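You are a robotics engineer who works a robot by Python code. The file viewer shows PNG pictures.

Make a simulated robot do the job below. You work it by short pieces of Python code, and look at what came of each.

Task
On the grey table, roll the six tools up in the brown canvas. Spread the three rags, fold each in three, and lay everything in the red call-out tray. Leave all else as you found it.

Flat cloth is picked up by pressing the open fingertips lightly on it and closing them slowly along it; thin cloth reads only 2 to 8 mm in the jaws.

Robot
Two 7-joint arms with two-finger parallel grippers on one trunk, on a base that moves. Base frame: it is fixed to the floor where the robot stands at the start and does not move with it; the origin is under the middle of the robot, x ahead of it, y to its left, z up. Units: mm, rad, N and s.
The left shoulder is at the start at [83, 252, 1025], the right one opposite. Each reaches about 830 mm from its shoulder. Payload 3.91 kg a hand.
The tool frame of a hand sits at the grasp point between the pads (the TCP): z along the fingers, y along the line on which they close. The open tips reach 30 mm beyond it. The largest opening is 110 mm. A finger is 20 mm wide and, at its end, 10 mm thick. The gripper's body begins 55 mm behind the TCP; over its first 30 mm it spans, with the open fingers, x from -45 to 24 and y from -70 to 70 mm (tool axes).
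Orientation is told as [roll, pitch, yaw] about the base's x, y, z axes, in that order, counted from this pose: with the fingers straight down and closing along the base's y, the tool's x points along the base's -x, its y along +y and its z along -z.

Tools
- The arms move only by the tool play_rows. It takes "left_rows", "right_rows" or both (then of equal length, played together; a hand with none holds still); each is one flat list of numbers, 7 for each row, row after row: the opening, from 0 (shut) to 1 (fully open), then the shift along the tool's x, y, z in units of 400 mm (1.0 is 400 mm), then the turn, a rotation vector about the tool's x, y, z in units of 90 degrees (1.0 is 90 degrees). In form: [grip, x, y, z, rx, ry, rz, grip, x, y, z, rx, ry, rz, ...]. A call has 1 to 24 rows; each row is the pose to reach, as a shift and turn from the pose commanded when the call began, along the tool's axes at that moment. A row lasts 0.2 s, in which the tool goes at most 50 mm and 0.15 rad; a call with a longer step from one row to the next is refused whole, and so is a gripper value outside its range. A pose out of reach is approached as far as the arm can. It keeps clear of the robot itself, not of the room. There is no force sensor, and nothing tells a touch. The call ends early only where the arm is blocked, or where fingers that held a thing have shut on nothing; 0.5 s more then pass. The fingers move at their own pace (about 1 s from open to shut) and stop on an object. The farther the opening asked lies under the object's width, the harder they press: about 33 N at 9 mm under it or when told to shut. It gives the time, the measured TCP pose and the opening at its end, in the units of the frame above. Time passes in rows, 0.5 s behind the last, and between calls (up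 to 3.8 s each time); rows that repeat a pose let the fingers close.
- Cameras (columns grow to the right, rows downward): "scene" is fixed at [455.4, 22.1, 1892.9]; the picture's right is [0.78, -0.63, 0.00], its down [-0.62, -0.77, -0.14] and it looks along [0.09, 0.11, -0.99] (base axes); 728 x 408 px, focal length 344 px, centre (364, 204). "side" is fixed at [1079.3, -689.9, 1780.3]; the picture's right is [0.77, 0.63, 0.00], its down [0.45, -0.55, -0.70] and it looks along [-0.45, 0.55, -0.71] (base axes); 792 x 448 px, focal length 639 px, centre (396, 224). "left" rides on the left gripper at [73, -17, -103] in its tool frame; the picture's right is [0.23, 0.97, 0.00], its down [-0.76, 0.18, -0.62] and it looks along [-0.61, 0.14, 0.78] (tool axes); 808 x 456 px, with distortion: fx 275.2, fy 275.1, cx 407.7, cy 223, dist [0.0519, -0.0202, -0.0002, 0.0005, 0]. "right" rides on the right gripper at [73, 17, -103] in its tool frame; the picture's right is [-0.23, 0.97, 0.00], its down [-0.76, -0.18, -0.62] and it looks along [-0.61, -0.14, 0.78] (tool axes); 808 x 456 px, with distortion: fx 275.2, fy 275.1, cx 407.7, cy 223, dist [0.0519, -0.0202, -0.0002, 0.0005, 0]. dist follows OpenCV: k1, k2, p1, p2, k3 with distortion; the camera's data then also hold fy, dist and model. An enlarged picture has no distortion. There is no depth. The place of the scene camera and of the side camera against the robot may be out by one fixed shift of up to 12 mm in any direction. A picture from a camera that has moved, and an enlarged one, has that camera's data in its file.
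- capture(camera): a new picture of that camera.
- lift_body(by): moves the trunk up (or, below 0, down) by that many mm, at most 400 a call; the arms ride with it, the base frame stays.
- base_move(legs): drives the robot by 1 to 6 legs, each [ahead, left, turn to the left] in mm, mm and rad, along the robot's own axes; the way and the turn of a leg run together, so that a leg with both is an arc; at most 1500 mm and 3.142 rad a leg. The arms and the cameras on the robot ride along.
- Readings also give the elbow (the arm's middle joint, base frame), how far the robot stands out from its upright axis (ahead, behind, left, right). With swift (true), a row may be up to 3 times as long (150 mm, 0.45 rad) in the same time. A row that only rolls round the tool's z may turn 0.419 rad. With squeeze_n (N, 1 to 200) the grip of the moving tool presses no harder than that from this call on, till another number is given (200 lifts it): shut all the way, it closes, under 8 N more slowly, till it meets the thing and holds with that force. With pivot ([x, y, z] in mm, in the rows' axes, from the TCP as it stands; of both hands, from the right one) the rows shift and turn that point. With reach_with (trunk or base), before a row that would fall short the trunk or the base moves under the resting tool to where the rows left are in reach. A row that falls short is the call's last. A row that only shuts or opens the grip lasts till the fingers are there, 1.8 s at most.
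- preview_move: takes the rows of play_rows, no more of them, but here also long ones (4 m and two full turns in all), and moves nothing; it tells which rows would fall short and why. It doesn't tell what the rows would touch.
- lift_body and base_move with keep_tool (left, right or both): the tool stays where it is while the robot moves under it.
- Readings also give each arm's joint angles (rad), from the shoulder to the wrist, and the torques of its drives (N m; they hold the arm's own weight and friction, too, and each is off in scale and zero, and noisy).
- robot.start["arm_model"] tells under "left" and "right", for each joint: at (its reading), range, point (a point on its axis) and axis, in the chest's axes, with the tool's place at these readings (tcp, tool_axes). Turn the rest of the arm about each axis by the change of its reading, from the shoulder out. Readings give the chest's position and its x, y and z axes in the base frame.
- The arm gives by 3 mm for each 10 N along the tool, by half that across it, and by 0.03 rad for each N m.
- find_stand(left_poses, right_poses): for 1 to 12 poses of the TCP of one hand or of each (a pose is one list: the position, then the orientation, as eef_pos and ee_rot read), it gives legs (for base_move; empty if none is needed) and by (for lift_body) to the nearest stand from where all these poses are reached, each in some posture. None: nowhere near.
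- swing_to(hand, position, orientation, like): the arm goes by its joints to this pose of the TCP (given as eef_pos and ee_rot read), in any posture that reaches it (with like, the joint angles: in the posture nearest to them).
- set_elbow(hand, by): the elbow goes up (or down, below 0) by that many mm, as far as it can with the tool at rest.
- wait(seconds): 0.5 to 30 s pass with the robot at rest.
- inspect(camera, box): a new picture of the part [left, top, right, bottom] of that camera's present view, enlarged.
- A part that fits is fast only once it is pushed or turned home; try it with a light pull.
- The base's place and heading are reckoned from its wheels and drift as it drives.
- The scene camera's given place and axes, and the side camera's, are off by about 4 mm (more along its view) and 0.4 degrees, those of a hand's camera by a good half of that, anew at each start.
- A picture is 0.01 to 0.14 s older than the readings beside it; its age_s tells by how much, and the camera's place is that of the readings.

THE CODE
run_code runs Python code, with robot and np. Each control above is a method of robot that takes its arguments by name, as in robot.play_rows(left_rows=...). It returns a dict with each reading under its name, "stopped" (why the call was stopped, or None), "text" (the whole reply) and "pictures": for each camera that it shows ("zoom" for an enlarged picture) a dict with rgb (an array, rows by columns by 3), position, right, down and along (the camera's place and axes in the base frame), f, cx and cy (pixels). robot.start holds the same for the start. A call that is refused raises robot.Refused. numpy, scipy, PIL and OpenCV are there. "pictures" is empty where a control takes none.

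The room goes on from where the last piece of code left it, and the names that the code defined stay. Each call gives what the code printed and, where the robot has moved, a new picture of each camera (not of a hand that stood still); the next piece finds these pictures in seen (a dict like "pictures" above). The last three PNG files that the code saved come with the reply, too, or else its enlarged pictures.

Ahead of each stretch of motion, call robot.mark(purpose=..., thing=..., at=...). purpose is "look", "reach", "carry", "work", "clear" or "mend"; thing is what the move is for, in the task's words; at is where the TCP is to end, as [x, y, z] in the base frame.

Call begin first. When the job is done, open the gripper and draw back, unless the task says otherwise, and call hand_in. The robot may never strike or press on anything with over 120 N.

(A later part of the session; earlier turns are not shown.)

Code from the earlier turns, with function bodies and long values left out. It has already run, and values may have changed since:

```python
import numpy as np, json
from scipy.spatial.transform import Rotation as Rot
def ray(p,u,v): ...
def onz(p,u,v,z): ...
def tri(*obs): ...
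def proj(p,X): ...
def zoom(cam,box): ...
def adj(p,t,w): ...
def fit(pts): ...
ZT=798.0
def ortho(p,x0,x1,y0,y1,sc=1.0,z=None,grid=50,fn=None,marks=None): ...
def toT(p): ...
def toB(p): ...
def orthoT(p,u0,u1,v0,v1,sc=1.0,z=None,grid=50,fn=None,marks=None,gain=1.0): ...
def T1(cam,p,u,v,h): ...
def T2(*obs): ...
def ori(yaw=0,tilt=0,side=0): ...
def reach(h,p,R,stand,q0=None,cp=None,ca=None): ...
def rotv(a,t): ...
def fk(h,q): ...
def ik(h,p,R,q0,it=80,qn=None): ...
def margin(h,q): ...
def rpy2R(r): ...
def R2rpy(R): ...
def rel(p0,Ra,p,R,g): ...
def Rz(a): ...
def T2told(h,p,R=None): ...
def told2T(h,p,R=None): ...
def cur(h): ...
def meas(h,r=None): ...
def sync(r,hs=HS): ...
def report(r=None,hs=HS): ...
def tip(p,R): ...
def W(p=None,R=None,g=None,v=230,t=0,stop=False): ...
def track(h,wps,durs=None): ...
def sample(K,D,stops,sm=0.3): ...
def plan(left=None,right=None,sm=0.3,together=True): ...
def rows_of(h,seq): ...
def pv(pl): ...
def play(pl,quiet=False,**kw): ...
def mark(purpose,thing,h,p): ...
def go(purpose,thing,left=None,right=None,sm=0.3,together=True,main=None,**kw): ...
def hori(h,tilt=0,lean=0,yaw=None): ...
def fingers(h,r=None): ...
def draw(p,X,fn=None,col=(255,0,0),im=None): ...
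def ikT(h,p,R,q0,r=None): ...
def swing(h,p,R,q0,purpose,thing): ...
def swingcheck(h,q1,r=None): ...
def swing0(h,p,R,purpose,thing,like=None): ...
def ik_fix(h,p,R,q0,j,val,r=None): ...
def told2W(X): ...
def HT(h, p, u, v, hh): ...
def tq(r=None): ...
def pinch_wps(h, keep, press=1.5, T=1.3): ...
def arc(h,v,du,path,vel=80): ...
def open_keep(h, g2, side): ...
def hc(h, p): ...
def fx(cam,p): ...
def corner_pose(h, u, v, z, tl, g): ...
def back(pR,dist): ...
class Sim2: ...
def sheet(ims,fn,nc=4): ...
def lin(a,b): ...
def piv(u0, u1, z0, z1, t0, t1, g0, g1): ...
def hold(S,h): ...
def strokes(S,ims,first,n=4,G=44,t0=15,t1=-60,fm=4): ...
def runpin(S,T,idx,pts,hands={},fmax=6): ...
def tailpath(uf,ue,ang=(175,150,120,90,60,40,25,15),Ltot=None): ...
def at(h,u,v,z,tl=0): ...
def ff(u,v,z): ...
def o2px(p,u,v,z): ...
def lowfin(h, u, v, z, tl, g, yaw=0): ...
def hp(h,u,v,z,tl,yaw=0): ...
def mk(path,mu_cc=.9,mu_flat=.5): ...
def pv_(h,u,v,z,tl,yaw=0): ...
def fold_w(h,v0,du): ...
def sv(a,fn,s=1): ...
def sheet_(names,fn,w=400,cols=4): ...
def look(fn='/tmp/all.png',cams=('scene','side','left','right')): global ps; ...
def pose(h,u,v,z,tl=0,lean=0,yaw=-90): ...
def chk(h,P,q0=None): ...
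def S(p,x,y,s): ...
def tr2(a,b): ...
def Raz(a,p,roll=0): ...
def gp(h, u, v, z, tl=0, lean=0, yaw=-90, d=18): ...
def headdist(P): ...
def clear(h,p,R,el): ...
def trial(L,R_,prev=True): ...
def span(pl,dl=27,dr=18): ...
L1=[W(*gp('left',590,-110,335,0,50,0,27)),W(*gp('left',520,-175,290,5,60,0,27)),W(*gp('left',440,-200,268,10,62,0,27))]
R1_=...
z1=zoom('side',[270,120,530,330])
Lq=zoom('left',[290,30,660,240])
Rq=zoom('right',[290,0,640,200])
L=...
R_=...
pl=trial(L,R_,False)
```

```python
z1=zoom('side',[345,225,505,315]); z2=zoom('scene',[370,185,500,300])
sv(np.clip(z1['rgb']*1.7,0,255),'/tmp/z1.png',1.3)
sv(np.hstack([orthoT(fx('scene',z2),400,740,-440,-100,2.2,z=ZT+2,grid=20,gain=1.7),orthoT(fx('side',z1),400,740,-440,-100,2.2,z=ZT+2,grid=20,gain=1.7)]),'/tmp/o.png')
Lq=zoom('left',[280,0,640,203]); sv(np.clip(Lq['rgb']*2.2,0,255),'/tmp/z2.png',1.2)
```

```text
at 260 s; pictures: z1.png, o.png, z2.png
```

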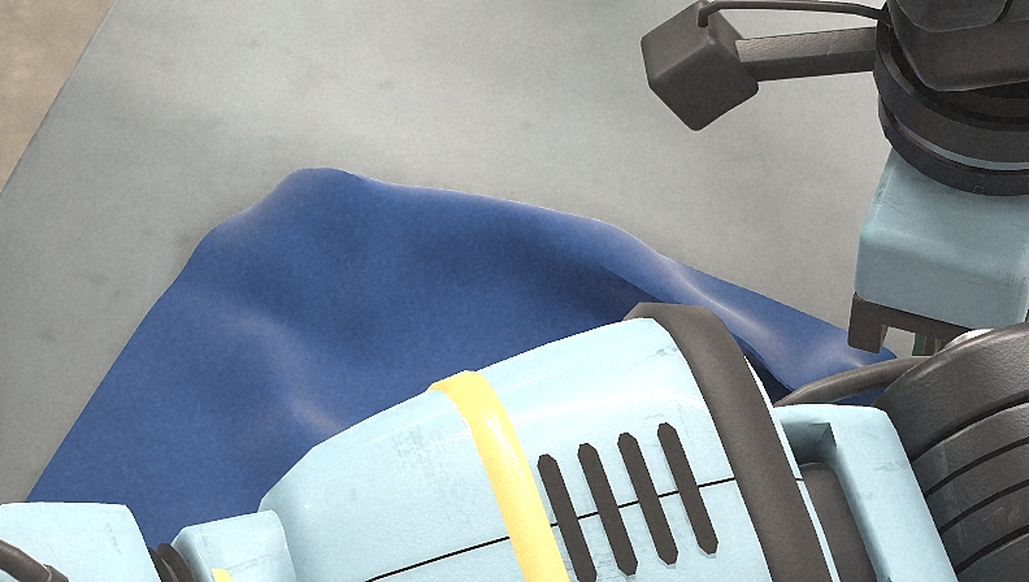

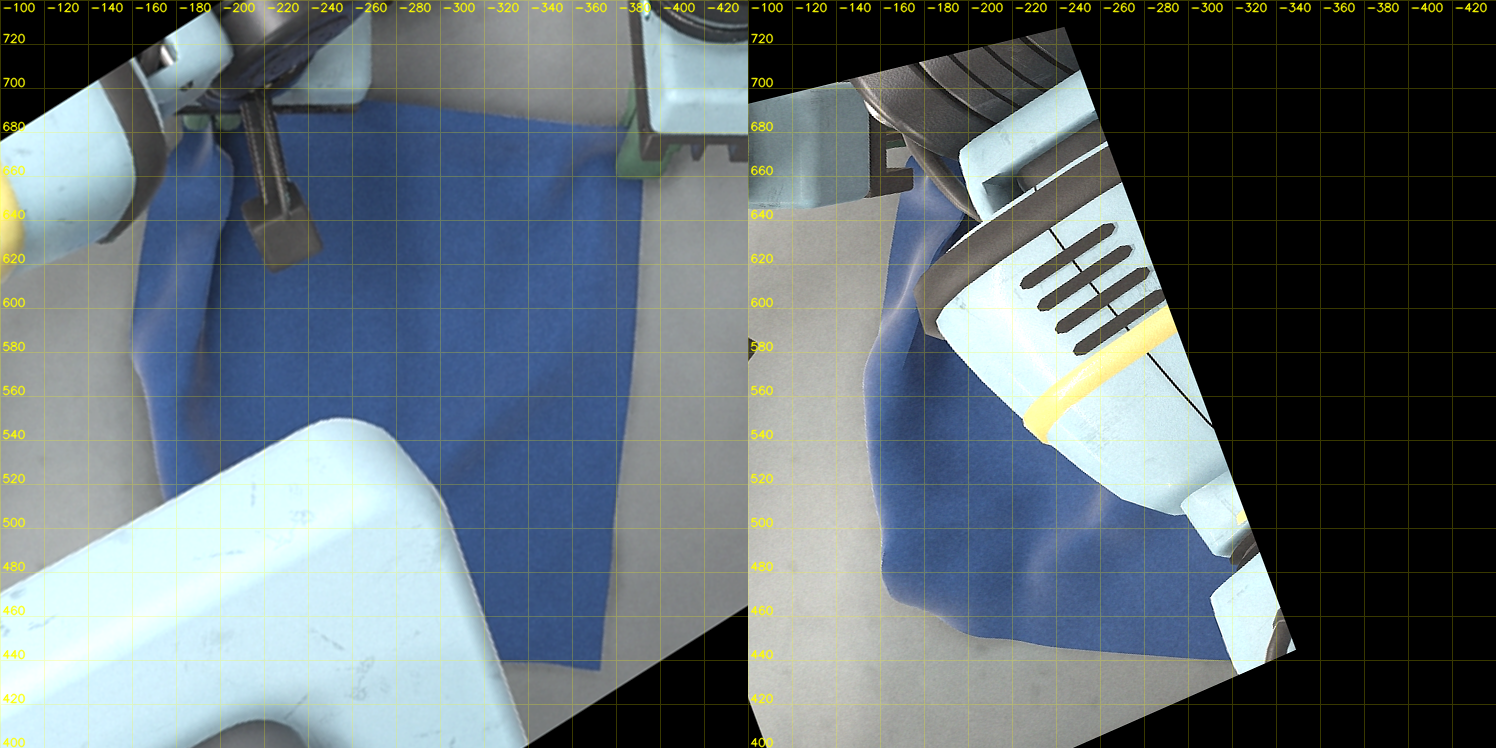

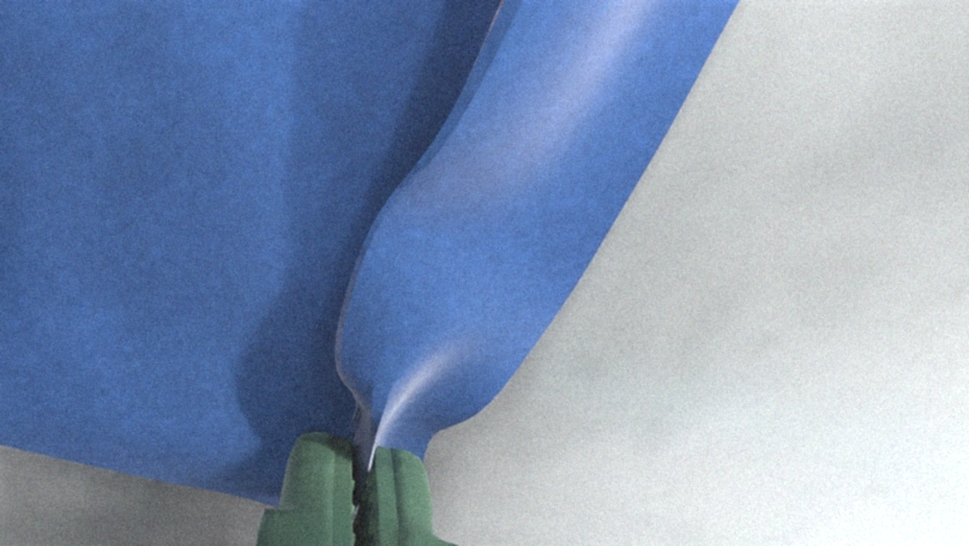

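```python
p,R,_=cur('left'); z0=ZT+30-1.0
a=np.array([p[0],p[1],z0]); b=a+[0,20,0]
go('work','blue rag, spread',left=[W(a,t=0.3,stop=True),W(b,g=42,t=1.0,stop=True),W(b+[-6,10,45],g=42,v=150)],squeeze_n=30,sm=0.2)
z1=zoom('side',[345,225,505,315]); z2=zoom('scene',[370,185,500,300])
sv(np.clip(z1['rgb']*1.7,0,255),'/tmp/z1.png',1.3)
sv(np.hstack([orthoT(fx('scene',z2),400,740,-440,-100,2.2,z=ZT+2,grid=20,gain=1.7),orthoT(fx('side',z1),400,740,-440,-100,2.2,z=ZT+2,grid=20,gain=1.7)]),'/tmp/o.png')
```

```text
t=262.5 left at [ 682.8 -166.3  873.1] err [-0.2 -0.3  1.1] rot 0.007 grip 42.6 q [ 2.43  0.05 -1.89  1.18  1.94 -1.4   1.04] (0.46, 2) elb [ 504.   83. 1104.]
at 262 s; pictures: scene, left, side, z1.png, o.png
```

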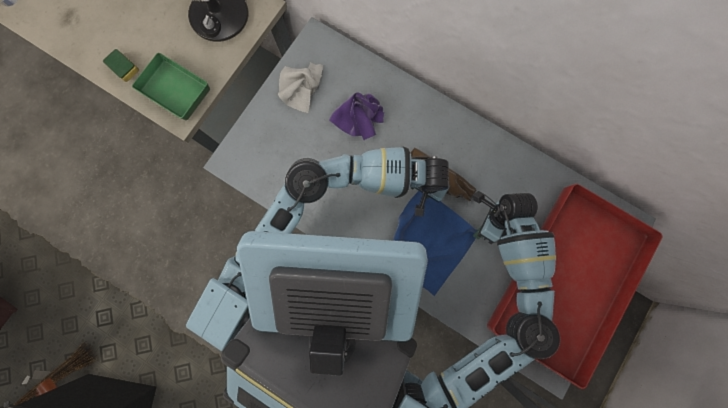

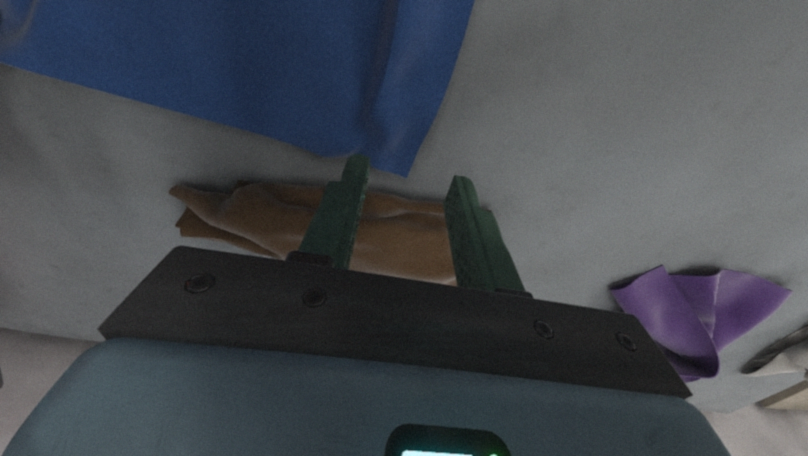

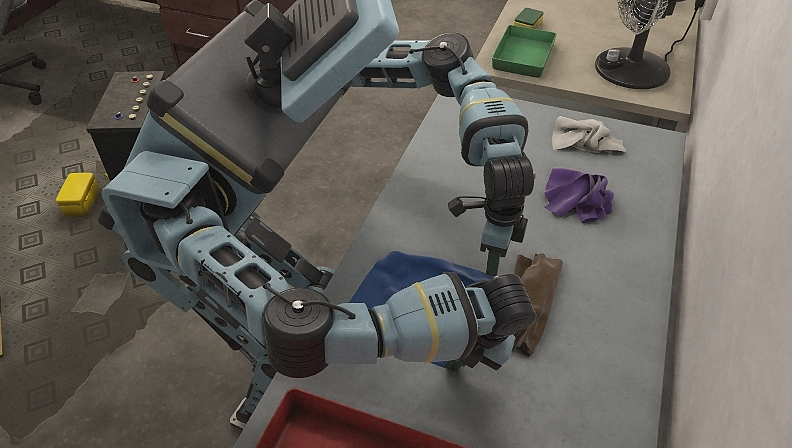

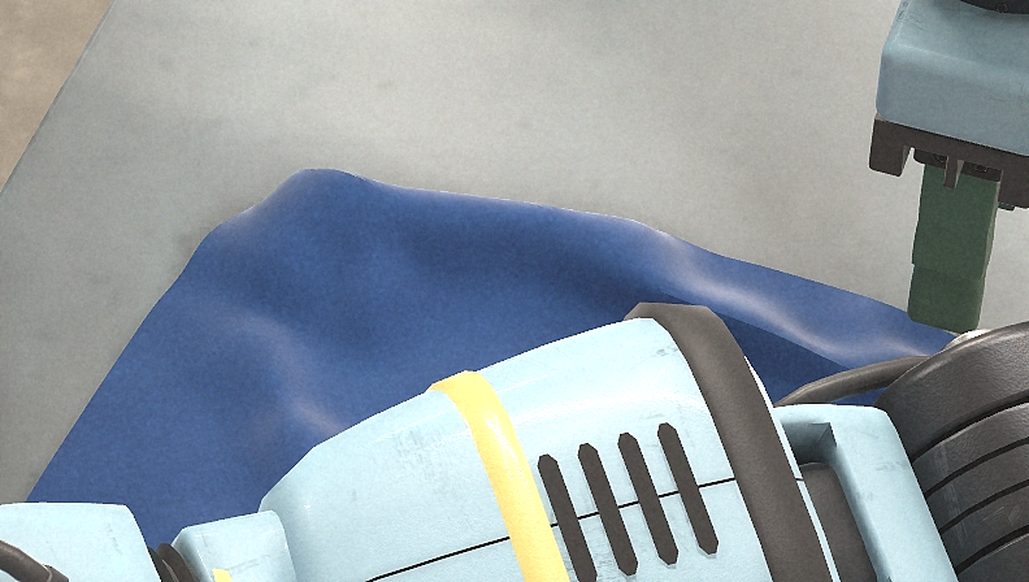

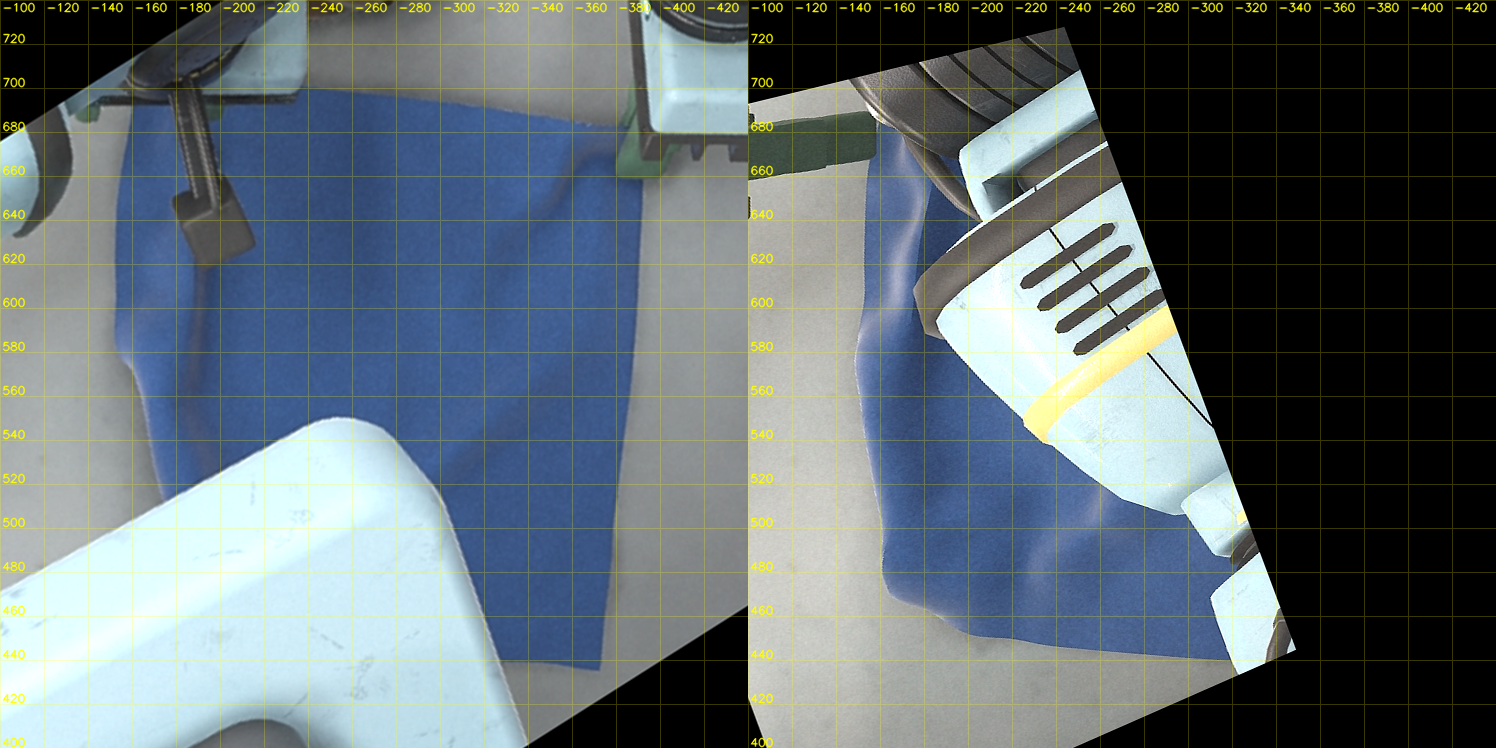

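```python
p,R,_=cur('right')
go('clear','blue rag',left=[W(*pose('left',680,-150,60,0,0,-3),t=0.5),W(*pose('left',660,-90,120,0,5,-15))],right=[W(p+[2,0,3],g=26,t=0.5),W(*pose('right',640,-382,45,10,0,-90),g=60)],main='right',squeeze_n=30)
a=pose('right',558,-366,25,0,0,-94); b=pose('right',552,-366,-1.0,0,0,-94); c=pose('right',552,-470,-1.0,0,0,-90); d=pose('right',552,-470,30,0,0,-90)
go('work','blue rag, spread',right=[W(*a,g=104),W(*b,v=60,stop=True),W(*c,v=90,stop=True),W(*d,v=120)],squeeze_n=30)
z1=zoom('side',[320,225,520,395]); z2=zoom('scene',[380,190,520,320])
sv(np.hstack([orthoT(fx('scene',z2),400,740,-540,-160,2.0,z=ZT+2,grid=20,gain=1.7),orthoT(fx('side',z1),400,740,-540,-160,2.0,z=ZT+2,grid=20,gain=1.7)]),'/tmp/o.png')
```

```text
t=264.2 left at [659.7 -87.3 949.2] err [-0.3  0.1  1.3] rot 0.007 grip 42.6 q [ 2.55  0.36 -1.79  1.45  1.98 -1.45  0.78] (0.42, 1) elb [ 480.  181. 1140.]
t=264.2 right at [ 644.9 -383.4  871.5] err [-0.3 -1.4 -1. ] rot 0.005 grip 59.9 q [ 2.32  0.69 -1.69  1.59 -1.32  1.65 -0.66] (0.35, 6) elb [ 464. -607. 1061.]
t=267.9 right at [ 551.7 -470.5  856.8] err [-0.3 -0.5 -1.2] rot 0.006 grip 103.9 q [ 2.36  1.14 -1.72  2.11 -1.49  1.55 -0.6 ] (0.4, 4) elb [ 355. -709. 1051.]
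at 268 s; pictures: scene, right, left, side, o.png
```

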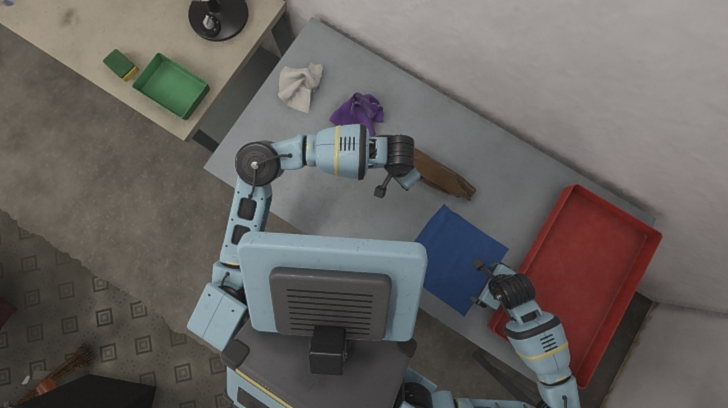

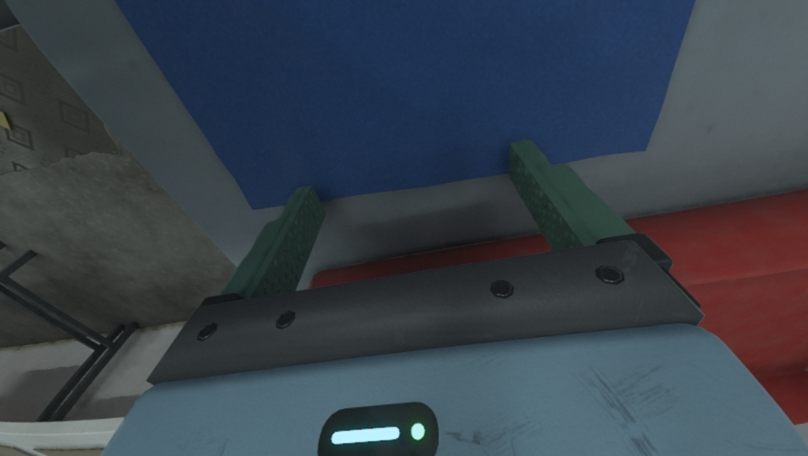

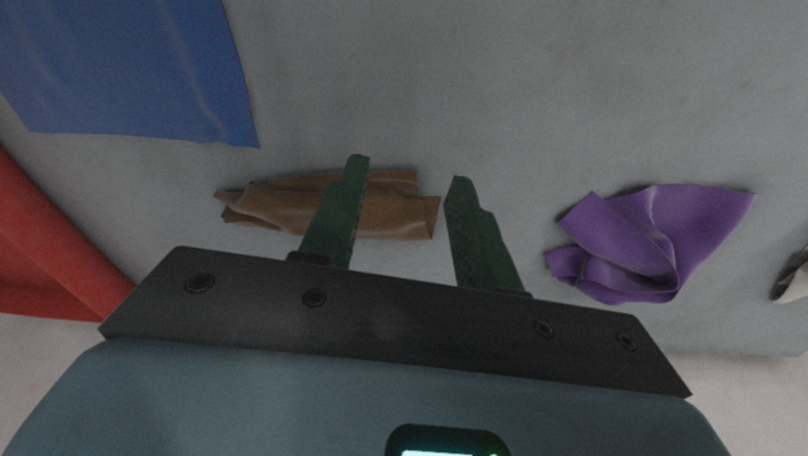

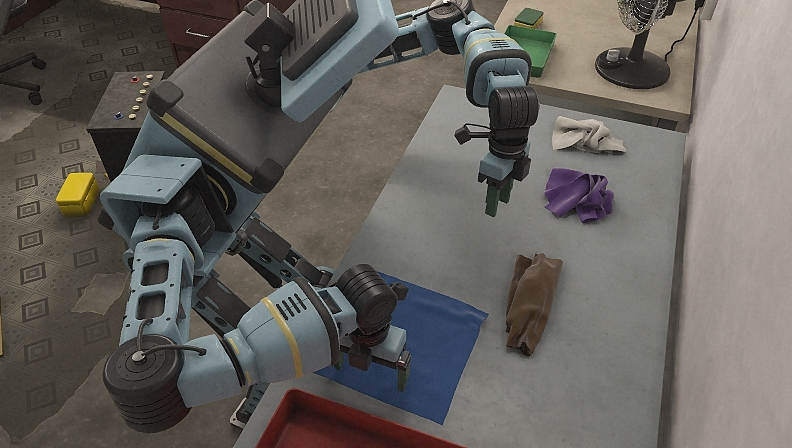

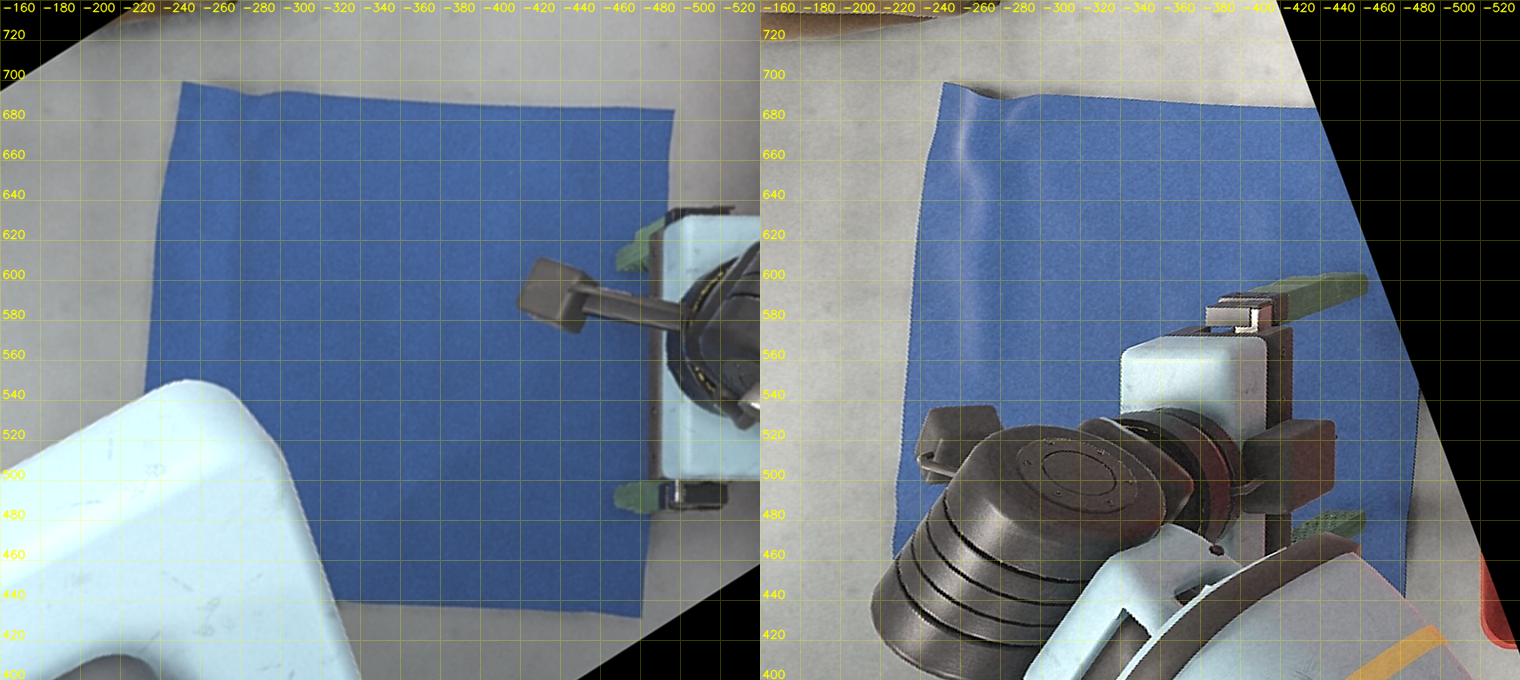

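```python
L0=seen['left']; print('P1',HT('left',L0,755,195,1).round(),'edge',HT('left',L0,700,184,1).round(),HT('left',L0,735,228,1).round(),'P2',HT('left',L0,593,192,3).round())
go('reach','purple rag',left=[W(*pose('left',700,80,115,0,2,-6),g=38),W(*pose('left',745,183,70,0,0,0),g=38)],right=[W(*pose('right',565,-430,100,-3,12,-90),g=70),W(*pose('right',590,-300,150,-8,45,-90),g=38)],main='left',squeeze_n=30)
Lp=robot.capture(camera='left')['pictures']['left']
sv(orthoT(fx('left',Lp),700,860,90,250,5,z=ZT+1,grid=10,gain=1.7),'/tmp/o.png')
```

```text
P1 [741. 221. 799.] edge [730. 168. 799.] [780. 229. 799.] P2 [739.  79. 801.]
t=270.7 left at [744.7 183.1 897.3] err [-0.3  0.1 -0.7] rot 0.005 grip 37.4 q [ 2.45  0.66 -1.92  1.1   1.85 -1.52  0.39] (0.49, 6) elb [ 450.  274. 1095.]
t=270.7 right at [ 587.2 -321.8  969. ] err [ 0.1 -0.6 -0. ] rot 0.003 grip 38.2 q [ 2.27  1.06 -1.45  2.03 -1.07  1.02 -0.71] (0.48, 4) elb [ 379. -694. 1047.]
at 271 s; pictures: scene, right, left, side, o.png
```

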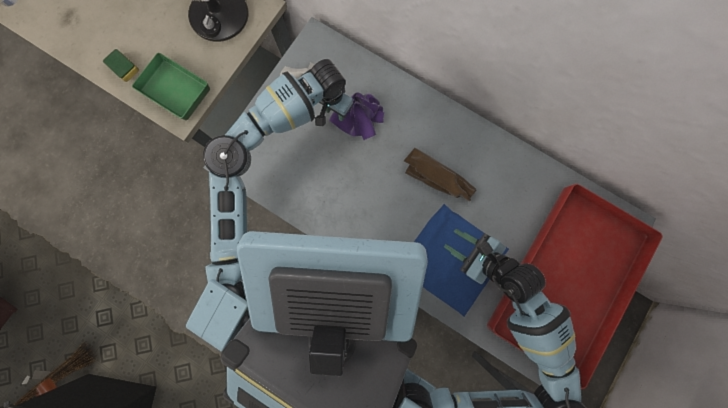

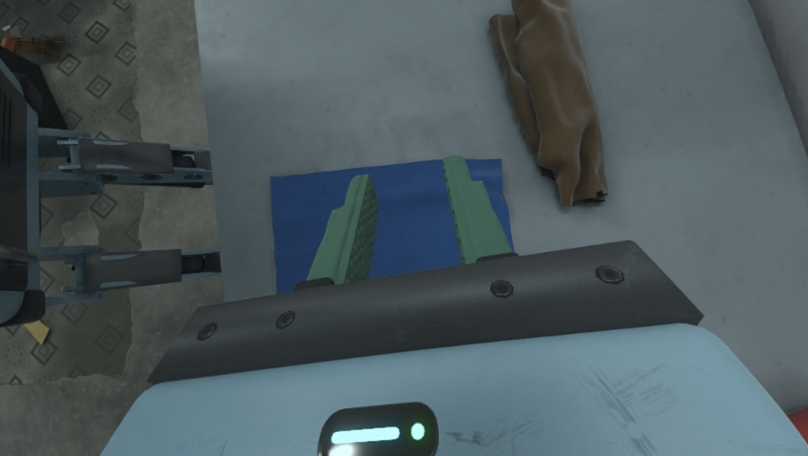

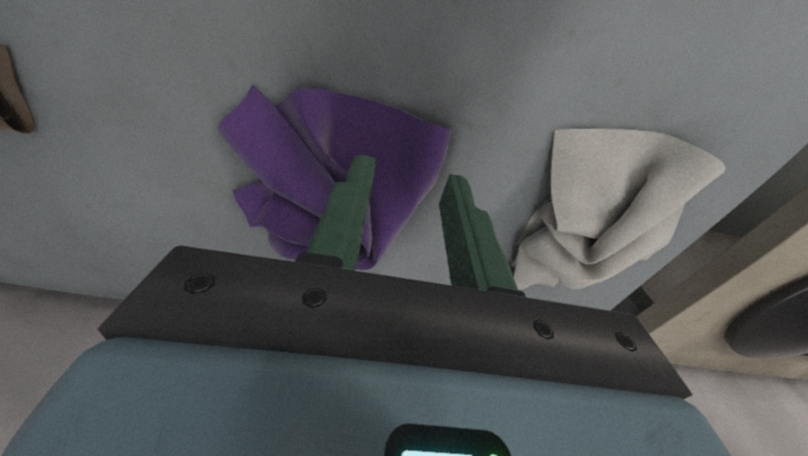

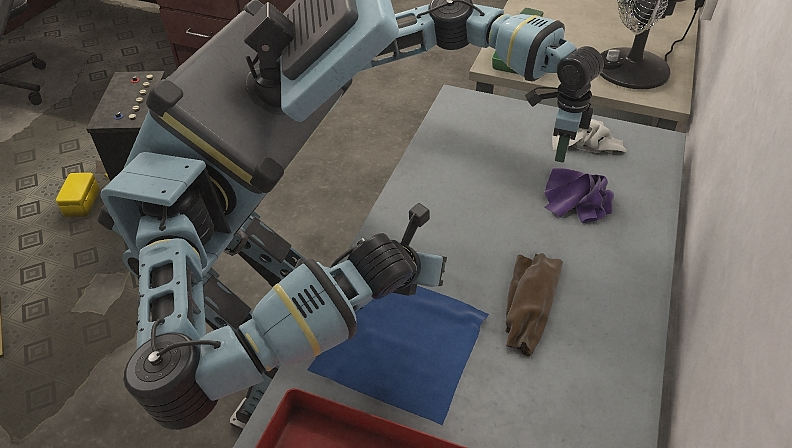

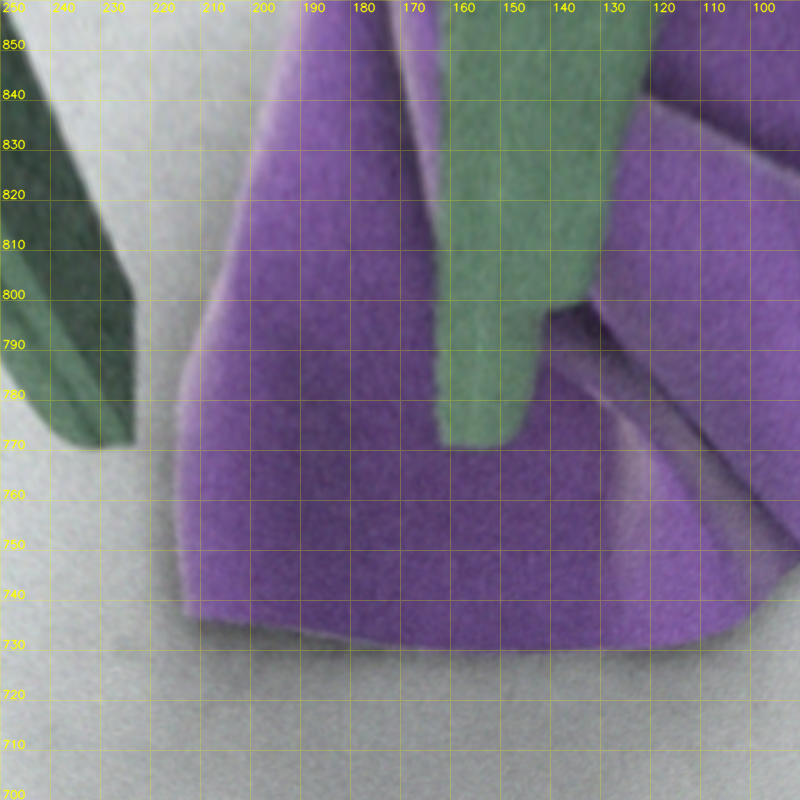

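```python
za=zoom('left',[170,70,480,280]); zb=zoom('left',[470,110,760,300]); zc=zoom('side',[535,160,635,230])
sv(np.clip(za['rgb']*2.1,0,255),'/tmp/z1.png',1.6); sv(np.clip(zb['rgb']*1.3,0,255),'/tmp/z2.png',1.6); sv(np.clip(zc['rgb']*1.7,0,255),'/tmp/z3.png',1.6)
```

```text
at 271 s; pictures: z1.png, z2.png, z3.png
```

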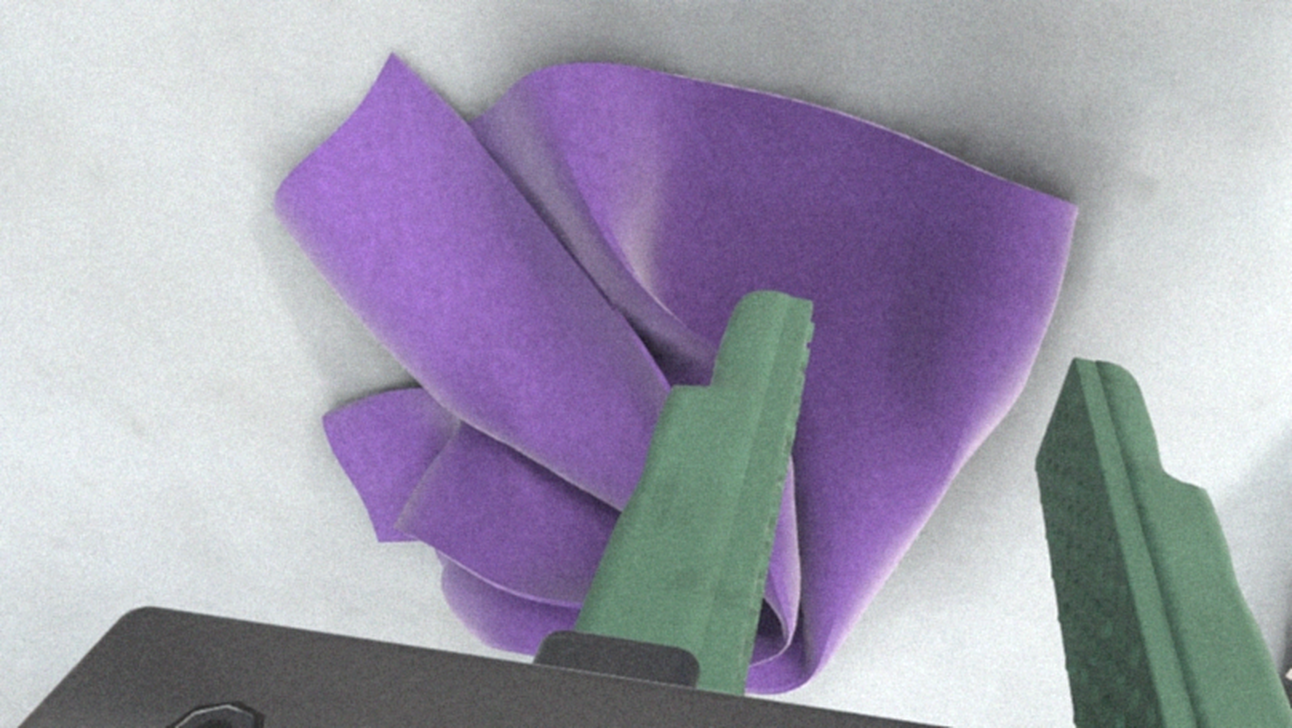

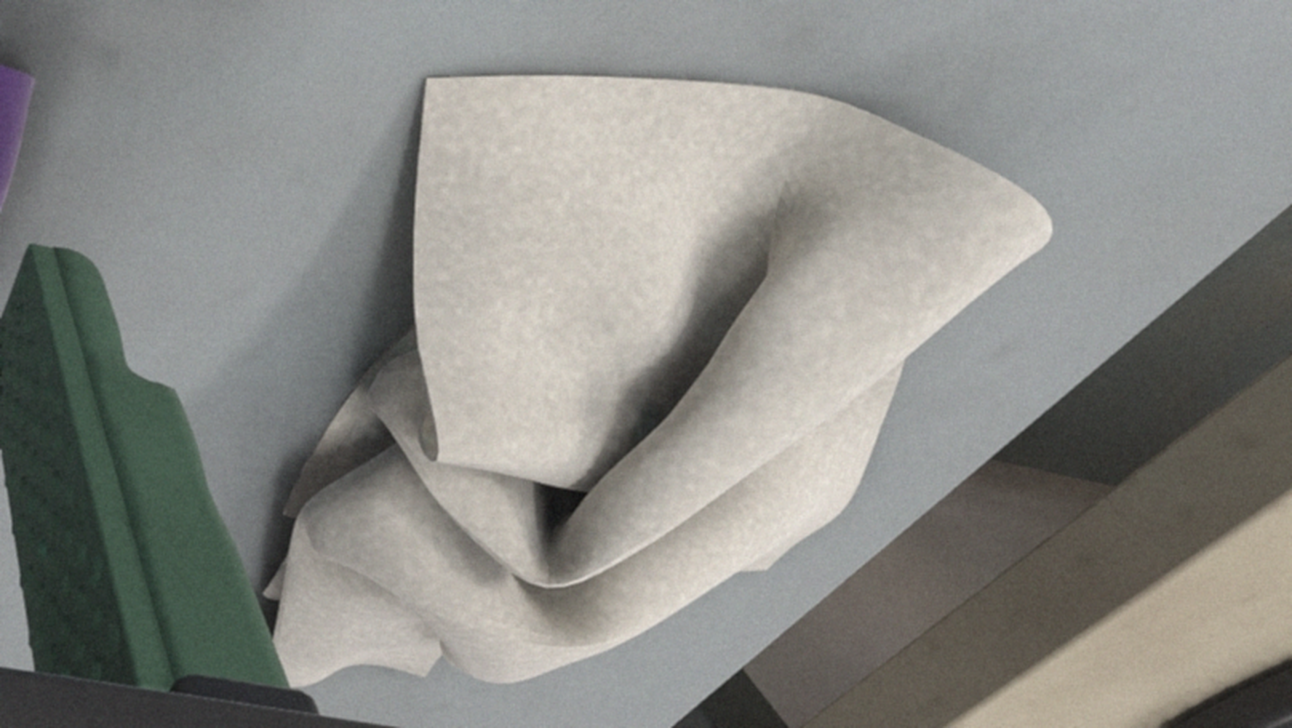

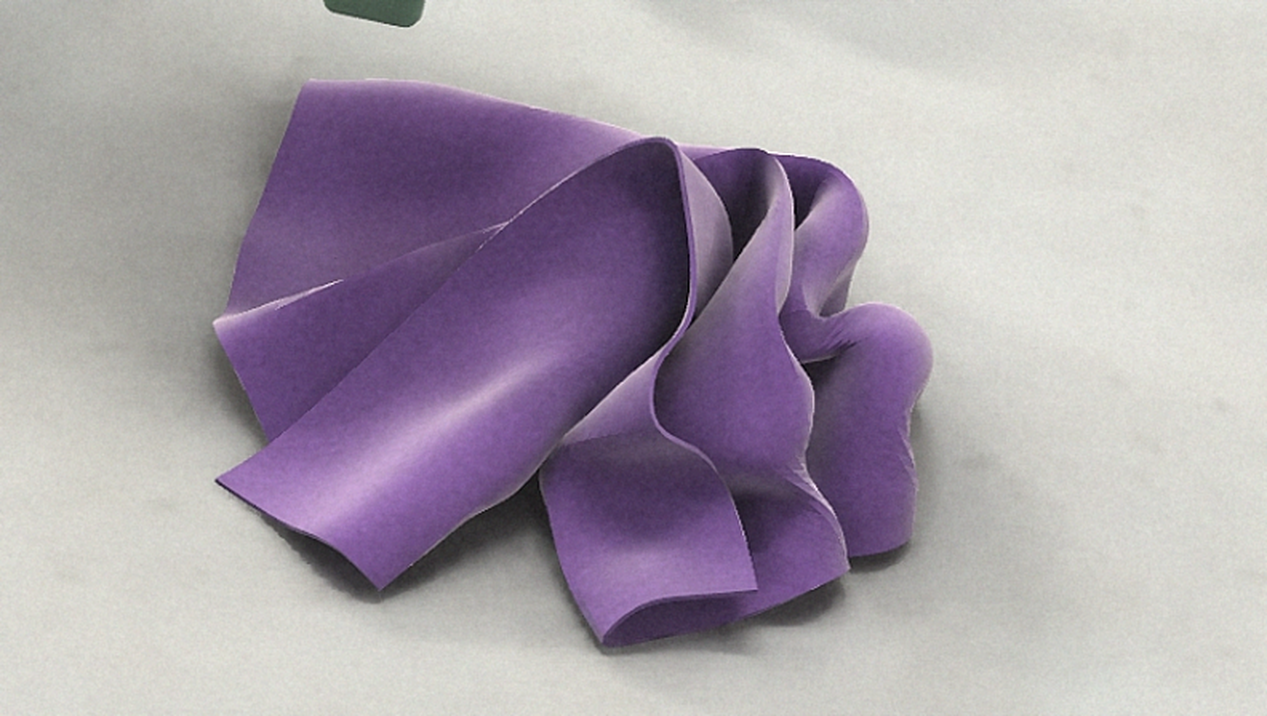

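```python
for nm,a,b in [('P2',(392,55),(217,483)),('fold',(277,198),(380,590)),('P3',(378,541),(757,590)),('P3fold',(323,418),(605,645)),('P1',(1077,207),(305,82)),('peak',(795,640),(665,138)),('bump',(540,72),(214,322))]:
    print(nm,tr2(('left',za,a[0]/1.6,a[1]/1.6),('side',zc,b[0]/1.6,b[1]/1.6)))
print('W1',HT('left',zb,427/1.6,78/1.6,1).round(),'along',HT('left',zb,700/1.6,82/1.6,1).round(),HT('left',zb,414/1.6,250/1.6,5).round())
sv(orthoT(fx('left',za),710,860,30,160,5.5,z=ZT+8,grid=10,gain=2.0),'/tmp/o.png')
```

```text
P2 (array([739.,  76.,   2.]), array([0.2, 0.2]))
fold (array([775.,  51.,   4.]), array([3.1, 3.1]))
P3 (array([852.,  67.,  16.]), array([0.1, 0.1]))
P3fold (array([826.,  52.,   5.]), array([0.3, 0.3]))
P1 (array([734., 211.,   7.]), array([1.6, 1.6]))
peak (array([816., 168.,  54.]), array([6.7, 6.7]))
bump (array([730., 108.,  18.]), array([0.4, 0.4]))
W1 [720. 286. 799.] along [709. 337. 799.] [752. 301. 803.]
at 271 s; pictures: o.png
```

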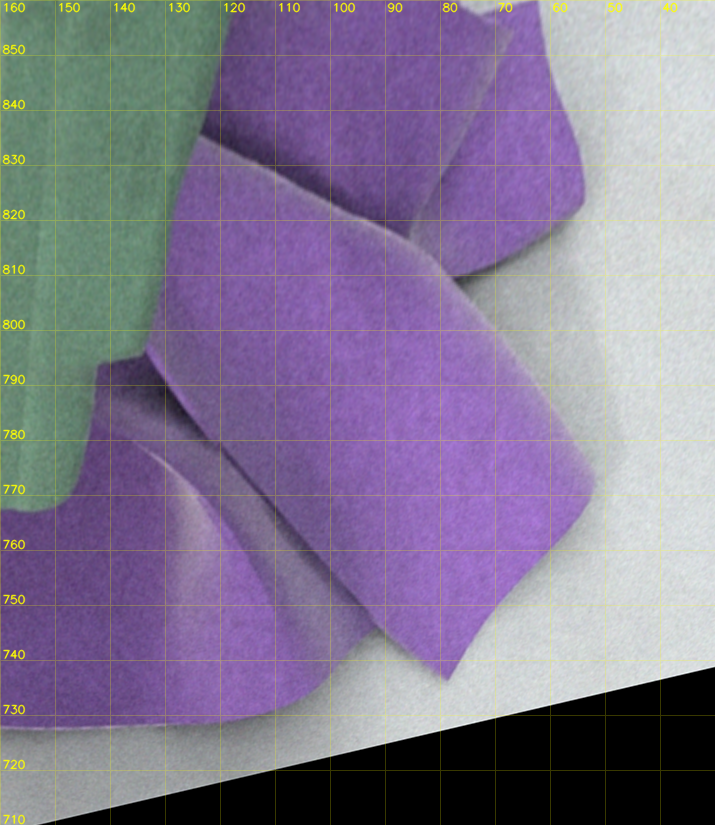

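```python
def corner_pose(h,C,ang,side,g,out=6,inside=5,z=-1.5,tilt=0,near_yaw=0):
    # C corner, ang: direction of the edge from the corner, side: +1 if the cloth lies to the left of that direction
    e=np.array([np.cos(np.radians(ang)),np.sin(np.radians(ang)),0]); n=side*np.array([-e[1],e[0],0])
    yaw=ang-90; yaw+=180*round((near_yaw-yaw)/180)
    R=Rot.from_rotvec(np.cross([0,0,1],e)*np.radians(-tilt)).as_matrix()@hori(h,yaw=yaw)
    c=np.array([C[0],C[1],ZT+z])+e*(out+g/2)+n*inside
    return tip(c,R),R,e
p,R,e=corner_pose('left',(739,76.5),-36,1,30,6,5,-1.0,2,54)
for sg in (1,-1): print((p+R@[0,sg*20,30]-[0,0,ZT]).round(1))
print(chk('left',(p,R))[1])
go('reach','corner of the purple rag',left=[W(p+[-3,15,62],R,g=30),W(p+[0,0,14],v=150),W(p,v=50,stop=True),W(p+[0,0,-1.5]+e*11,g=0,t=1.4,stop=True)],squeeze_n=30)
Lq=zoom('left',[280,90,540,236]); zc=zoom('side',[535,170,635,230])
sv(np.clip(Lq['rgb']*1.9,0,255),'/tmp/z2.png',1.2); sv(np.clip(zc['rgb']*1.7,0,255),'/tmp/z3.png',1.2)
```

```text
[742.8  80.   -1.7]
[775.1  56.5  -0.3]
q [ 2.27  0.48 -1.81  1.12  1.74 -1.4   1.55] m (0.6, 6) err 0 0.00 elb [ 485.  222. 1052.] wr [ 753.   73. 1017.]
t=275.6 left at [766.7  62.3 828.7] err [-0.3 -0.1  3.2] rot 0.005 grip 2.3 q [ 2.34  0.42 -1.96  1.05  1.88 -1.34  1.5 ] (0.6, 3) elb [ 490.  204. 1069.]
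at 276 s; pictures: scene, left, side, z2.png, z3.png
```

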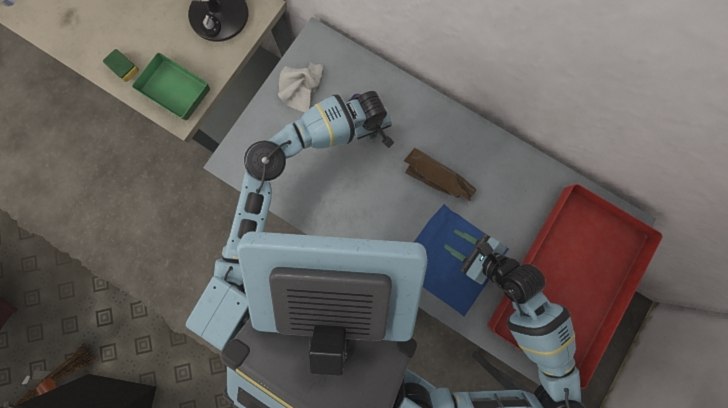

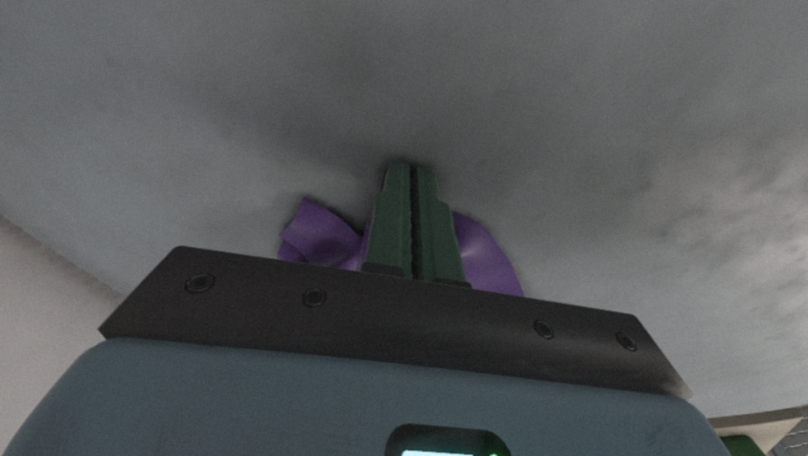

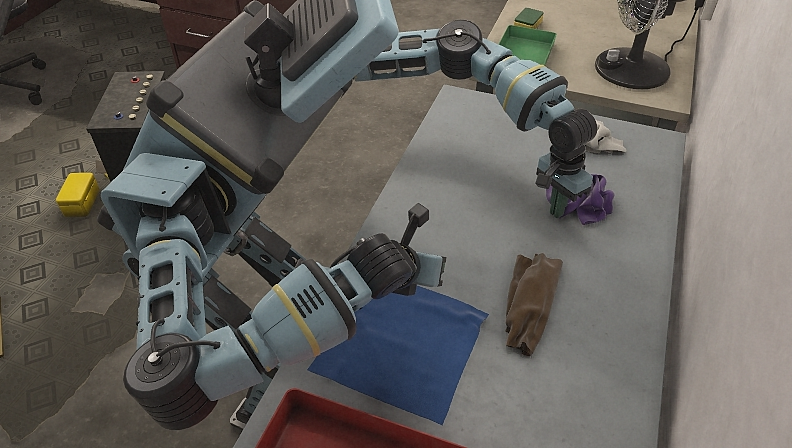

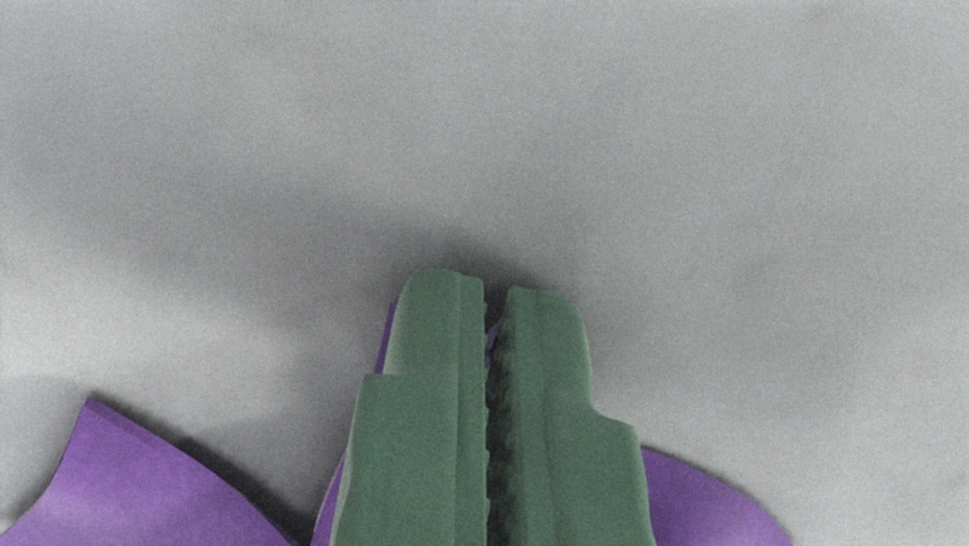

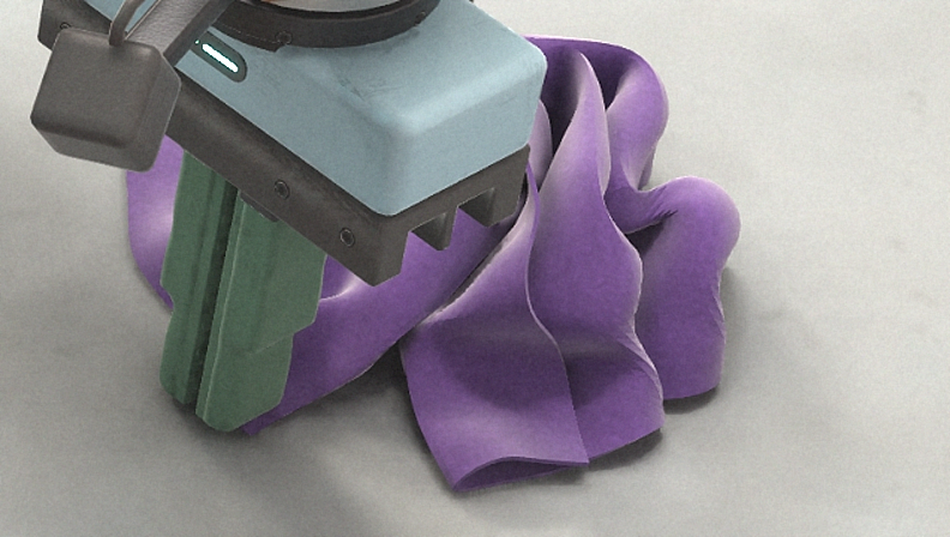

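```python
p,R,_=cur('left')
HL=pose('left',625,-45,380,-3,30,0)
L=[W(p+[0,0,7],t=0.4),W(*pose('left',745,75,160,-6,6,38),v=200),W(*pose('left',690,45,315,-8,20,16),v=230),W(*HL,v=180)]
trial(L,None,False)
go('carry','purple rag, to spread it',L,None,squeeze_n=30)
```

```text
15 
left margin (0.22, 6) head (98, 0) err 0 q [ 2.63  0.51 -1.2   1.25  2.11 -1.79  1.01]
t=279.0 left at [ 623.2  -28.4 1204.7] err [-0.5  1.6  0.8] rot 0.001 grip 2.3 q [ 2.76  0.55 -1.44  1.25  2.27 -1.68  0.93] (0.21, 1) elb [ 425.  239. 1198.]
at 279 s; pictures: scene, left, side
```

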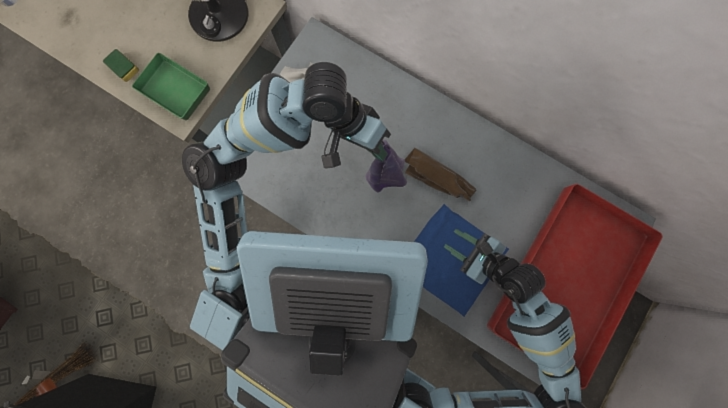

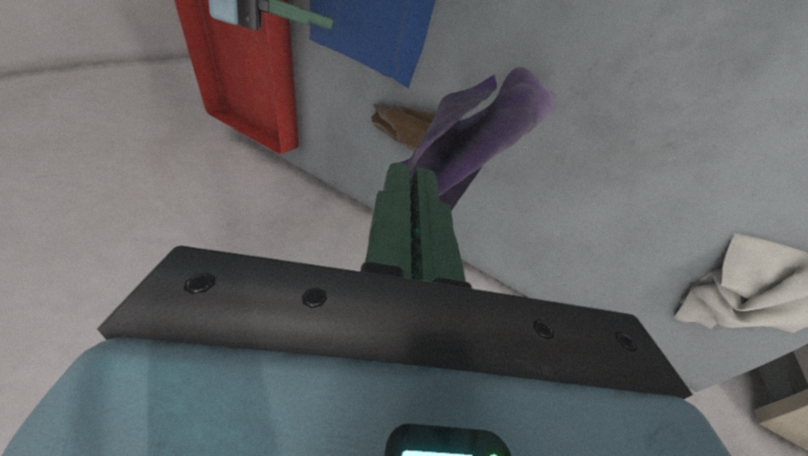

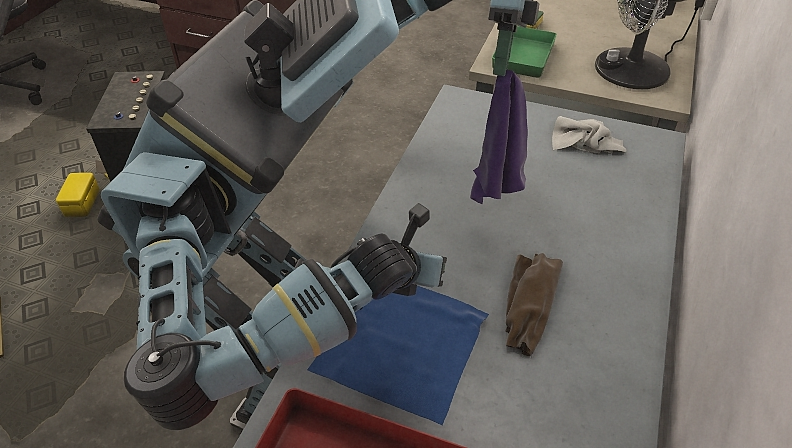

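```python
z1=zoom('side',[370,55,630,215]); z2=zoom('scene',[335,125,435,205]); z3=zoom('left',[350,45,630,225])
sv(np.clip(z1['rgb']*2.2,0,255),'/tmp/z1.png',1.6); sv(np.clip(z2['rgb']*1.8,0,255),'/tmp/z2.png',1.4); sv(np.clip(z3['rgb']*1.8,0,255),'/tmp/z3.png',1.3)
```

```text
at 283 s; pictures: z1.png, z2.png, z3.png
```

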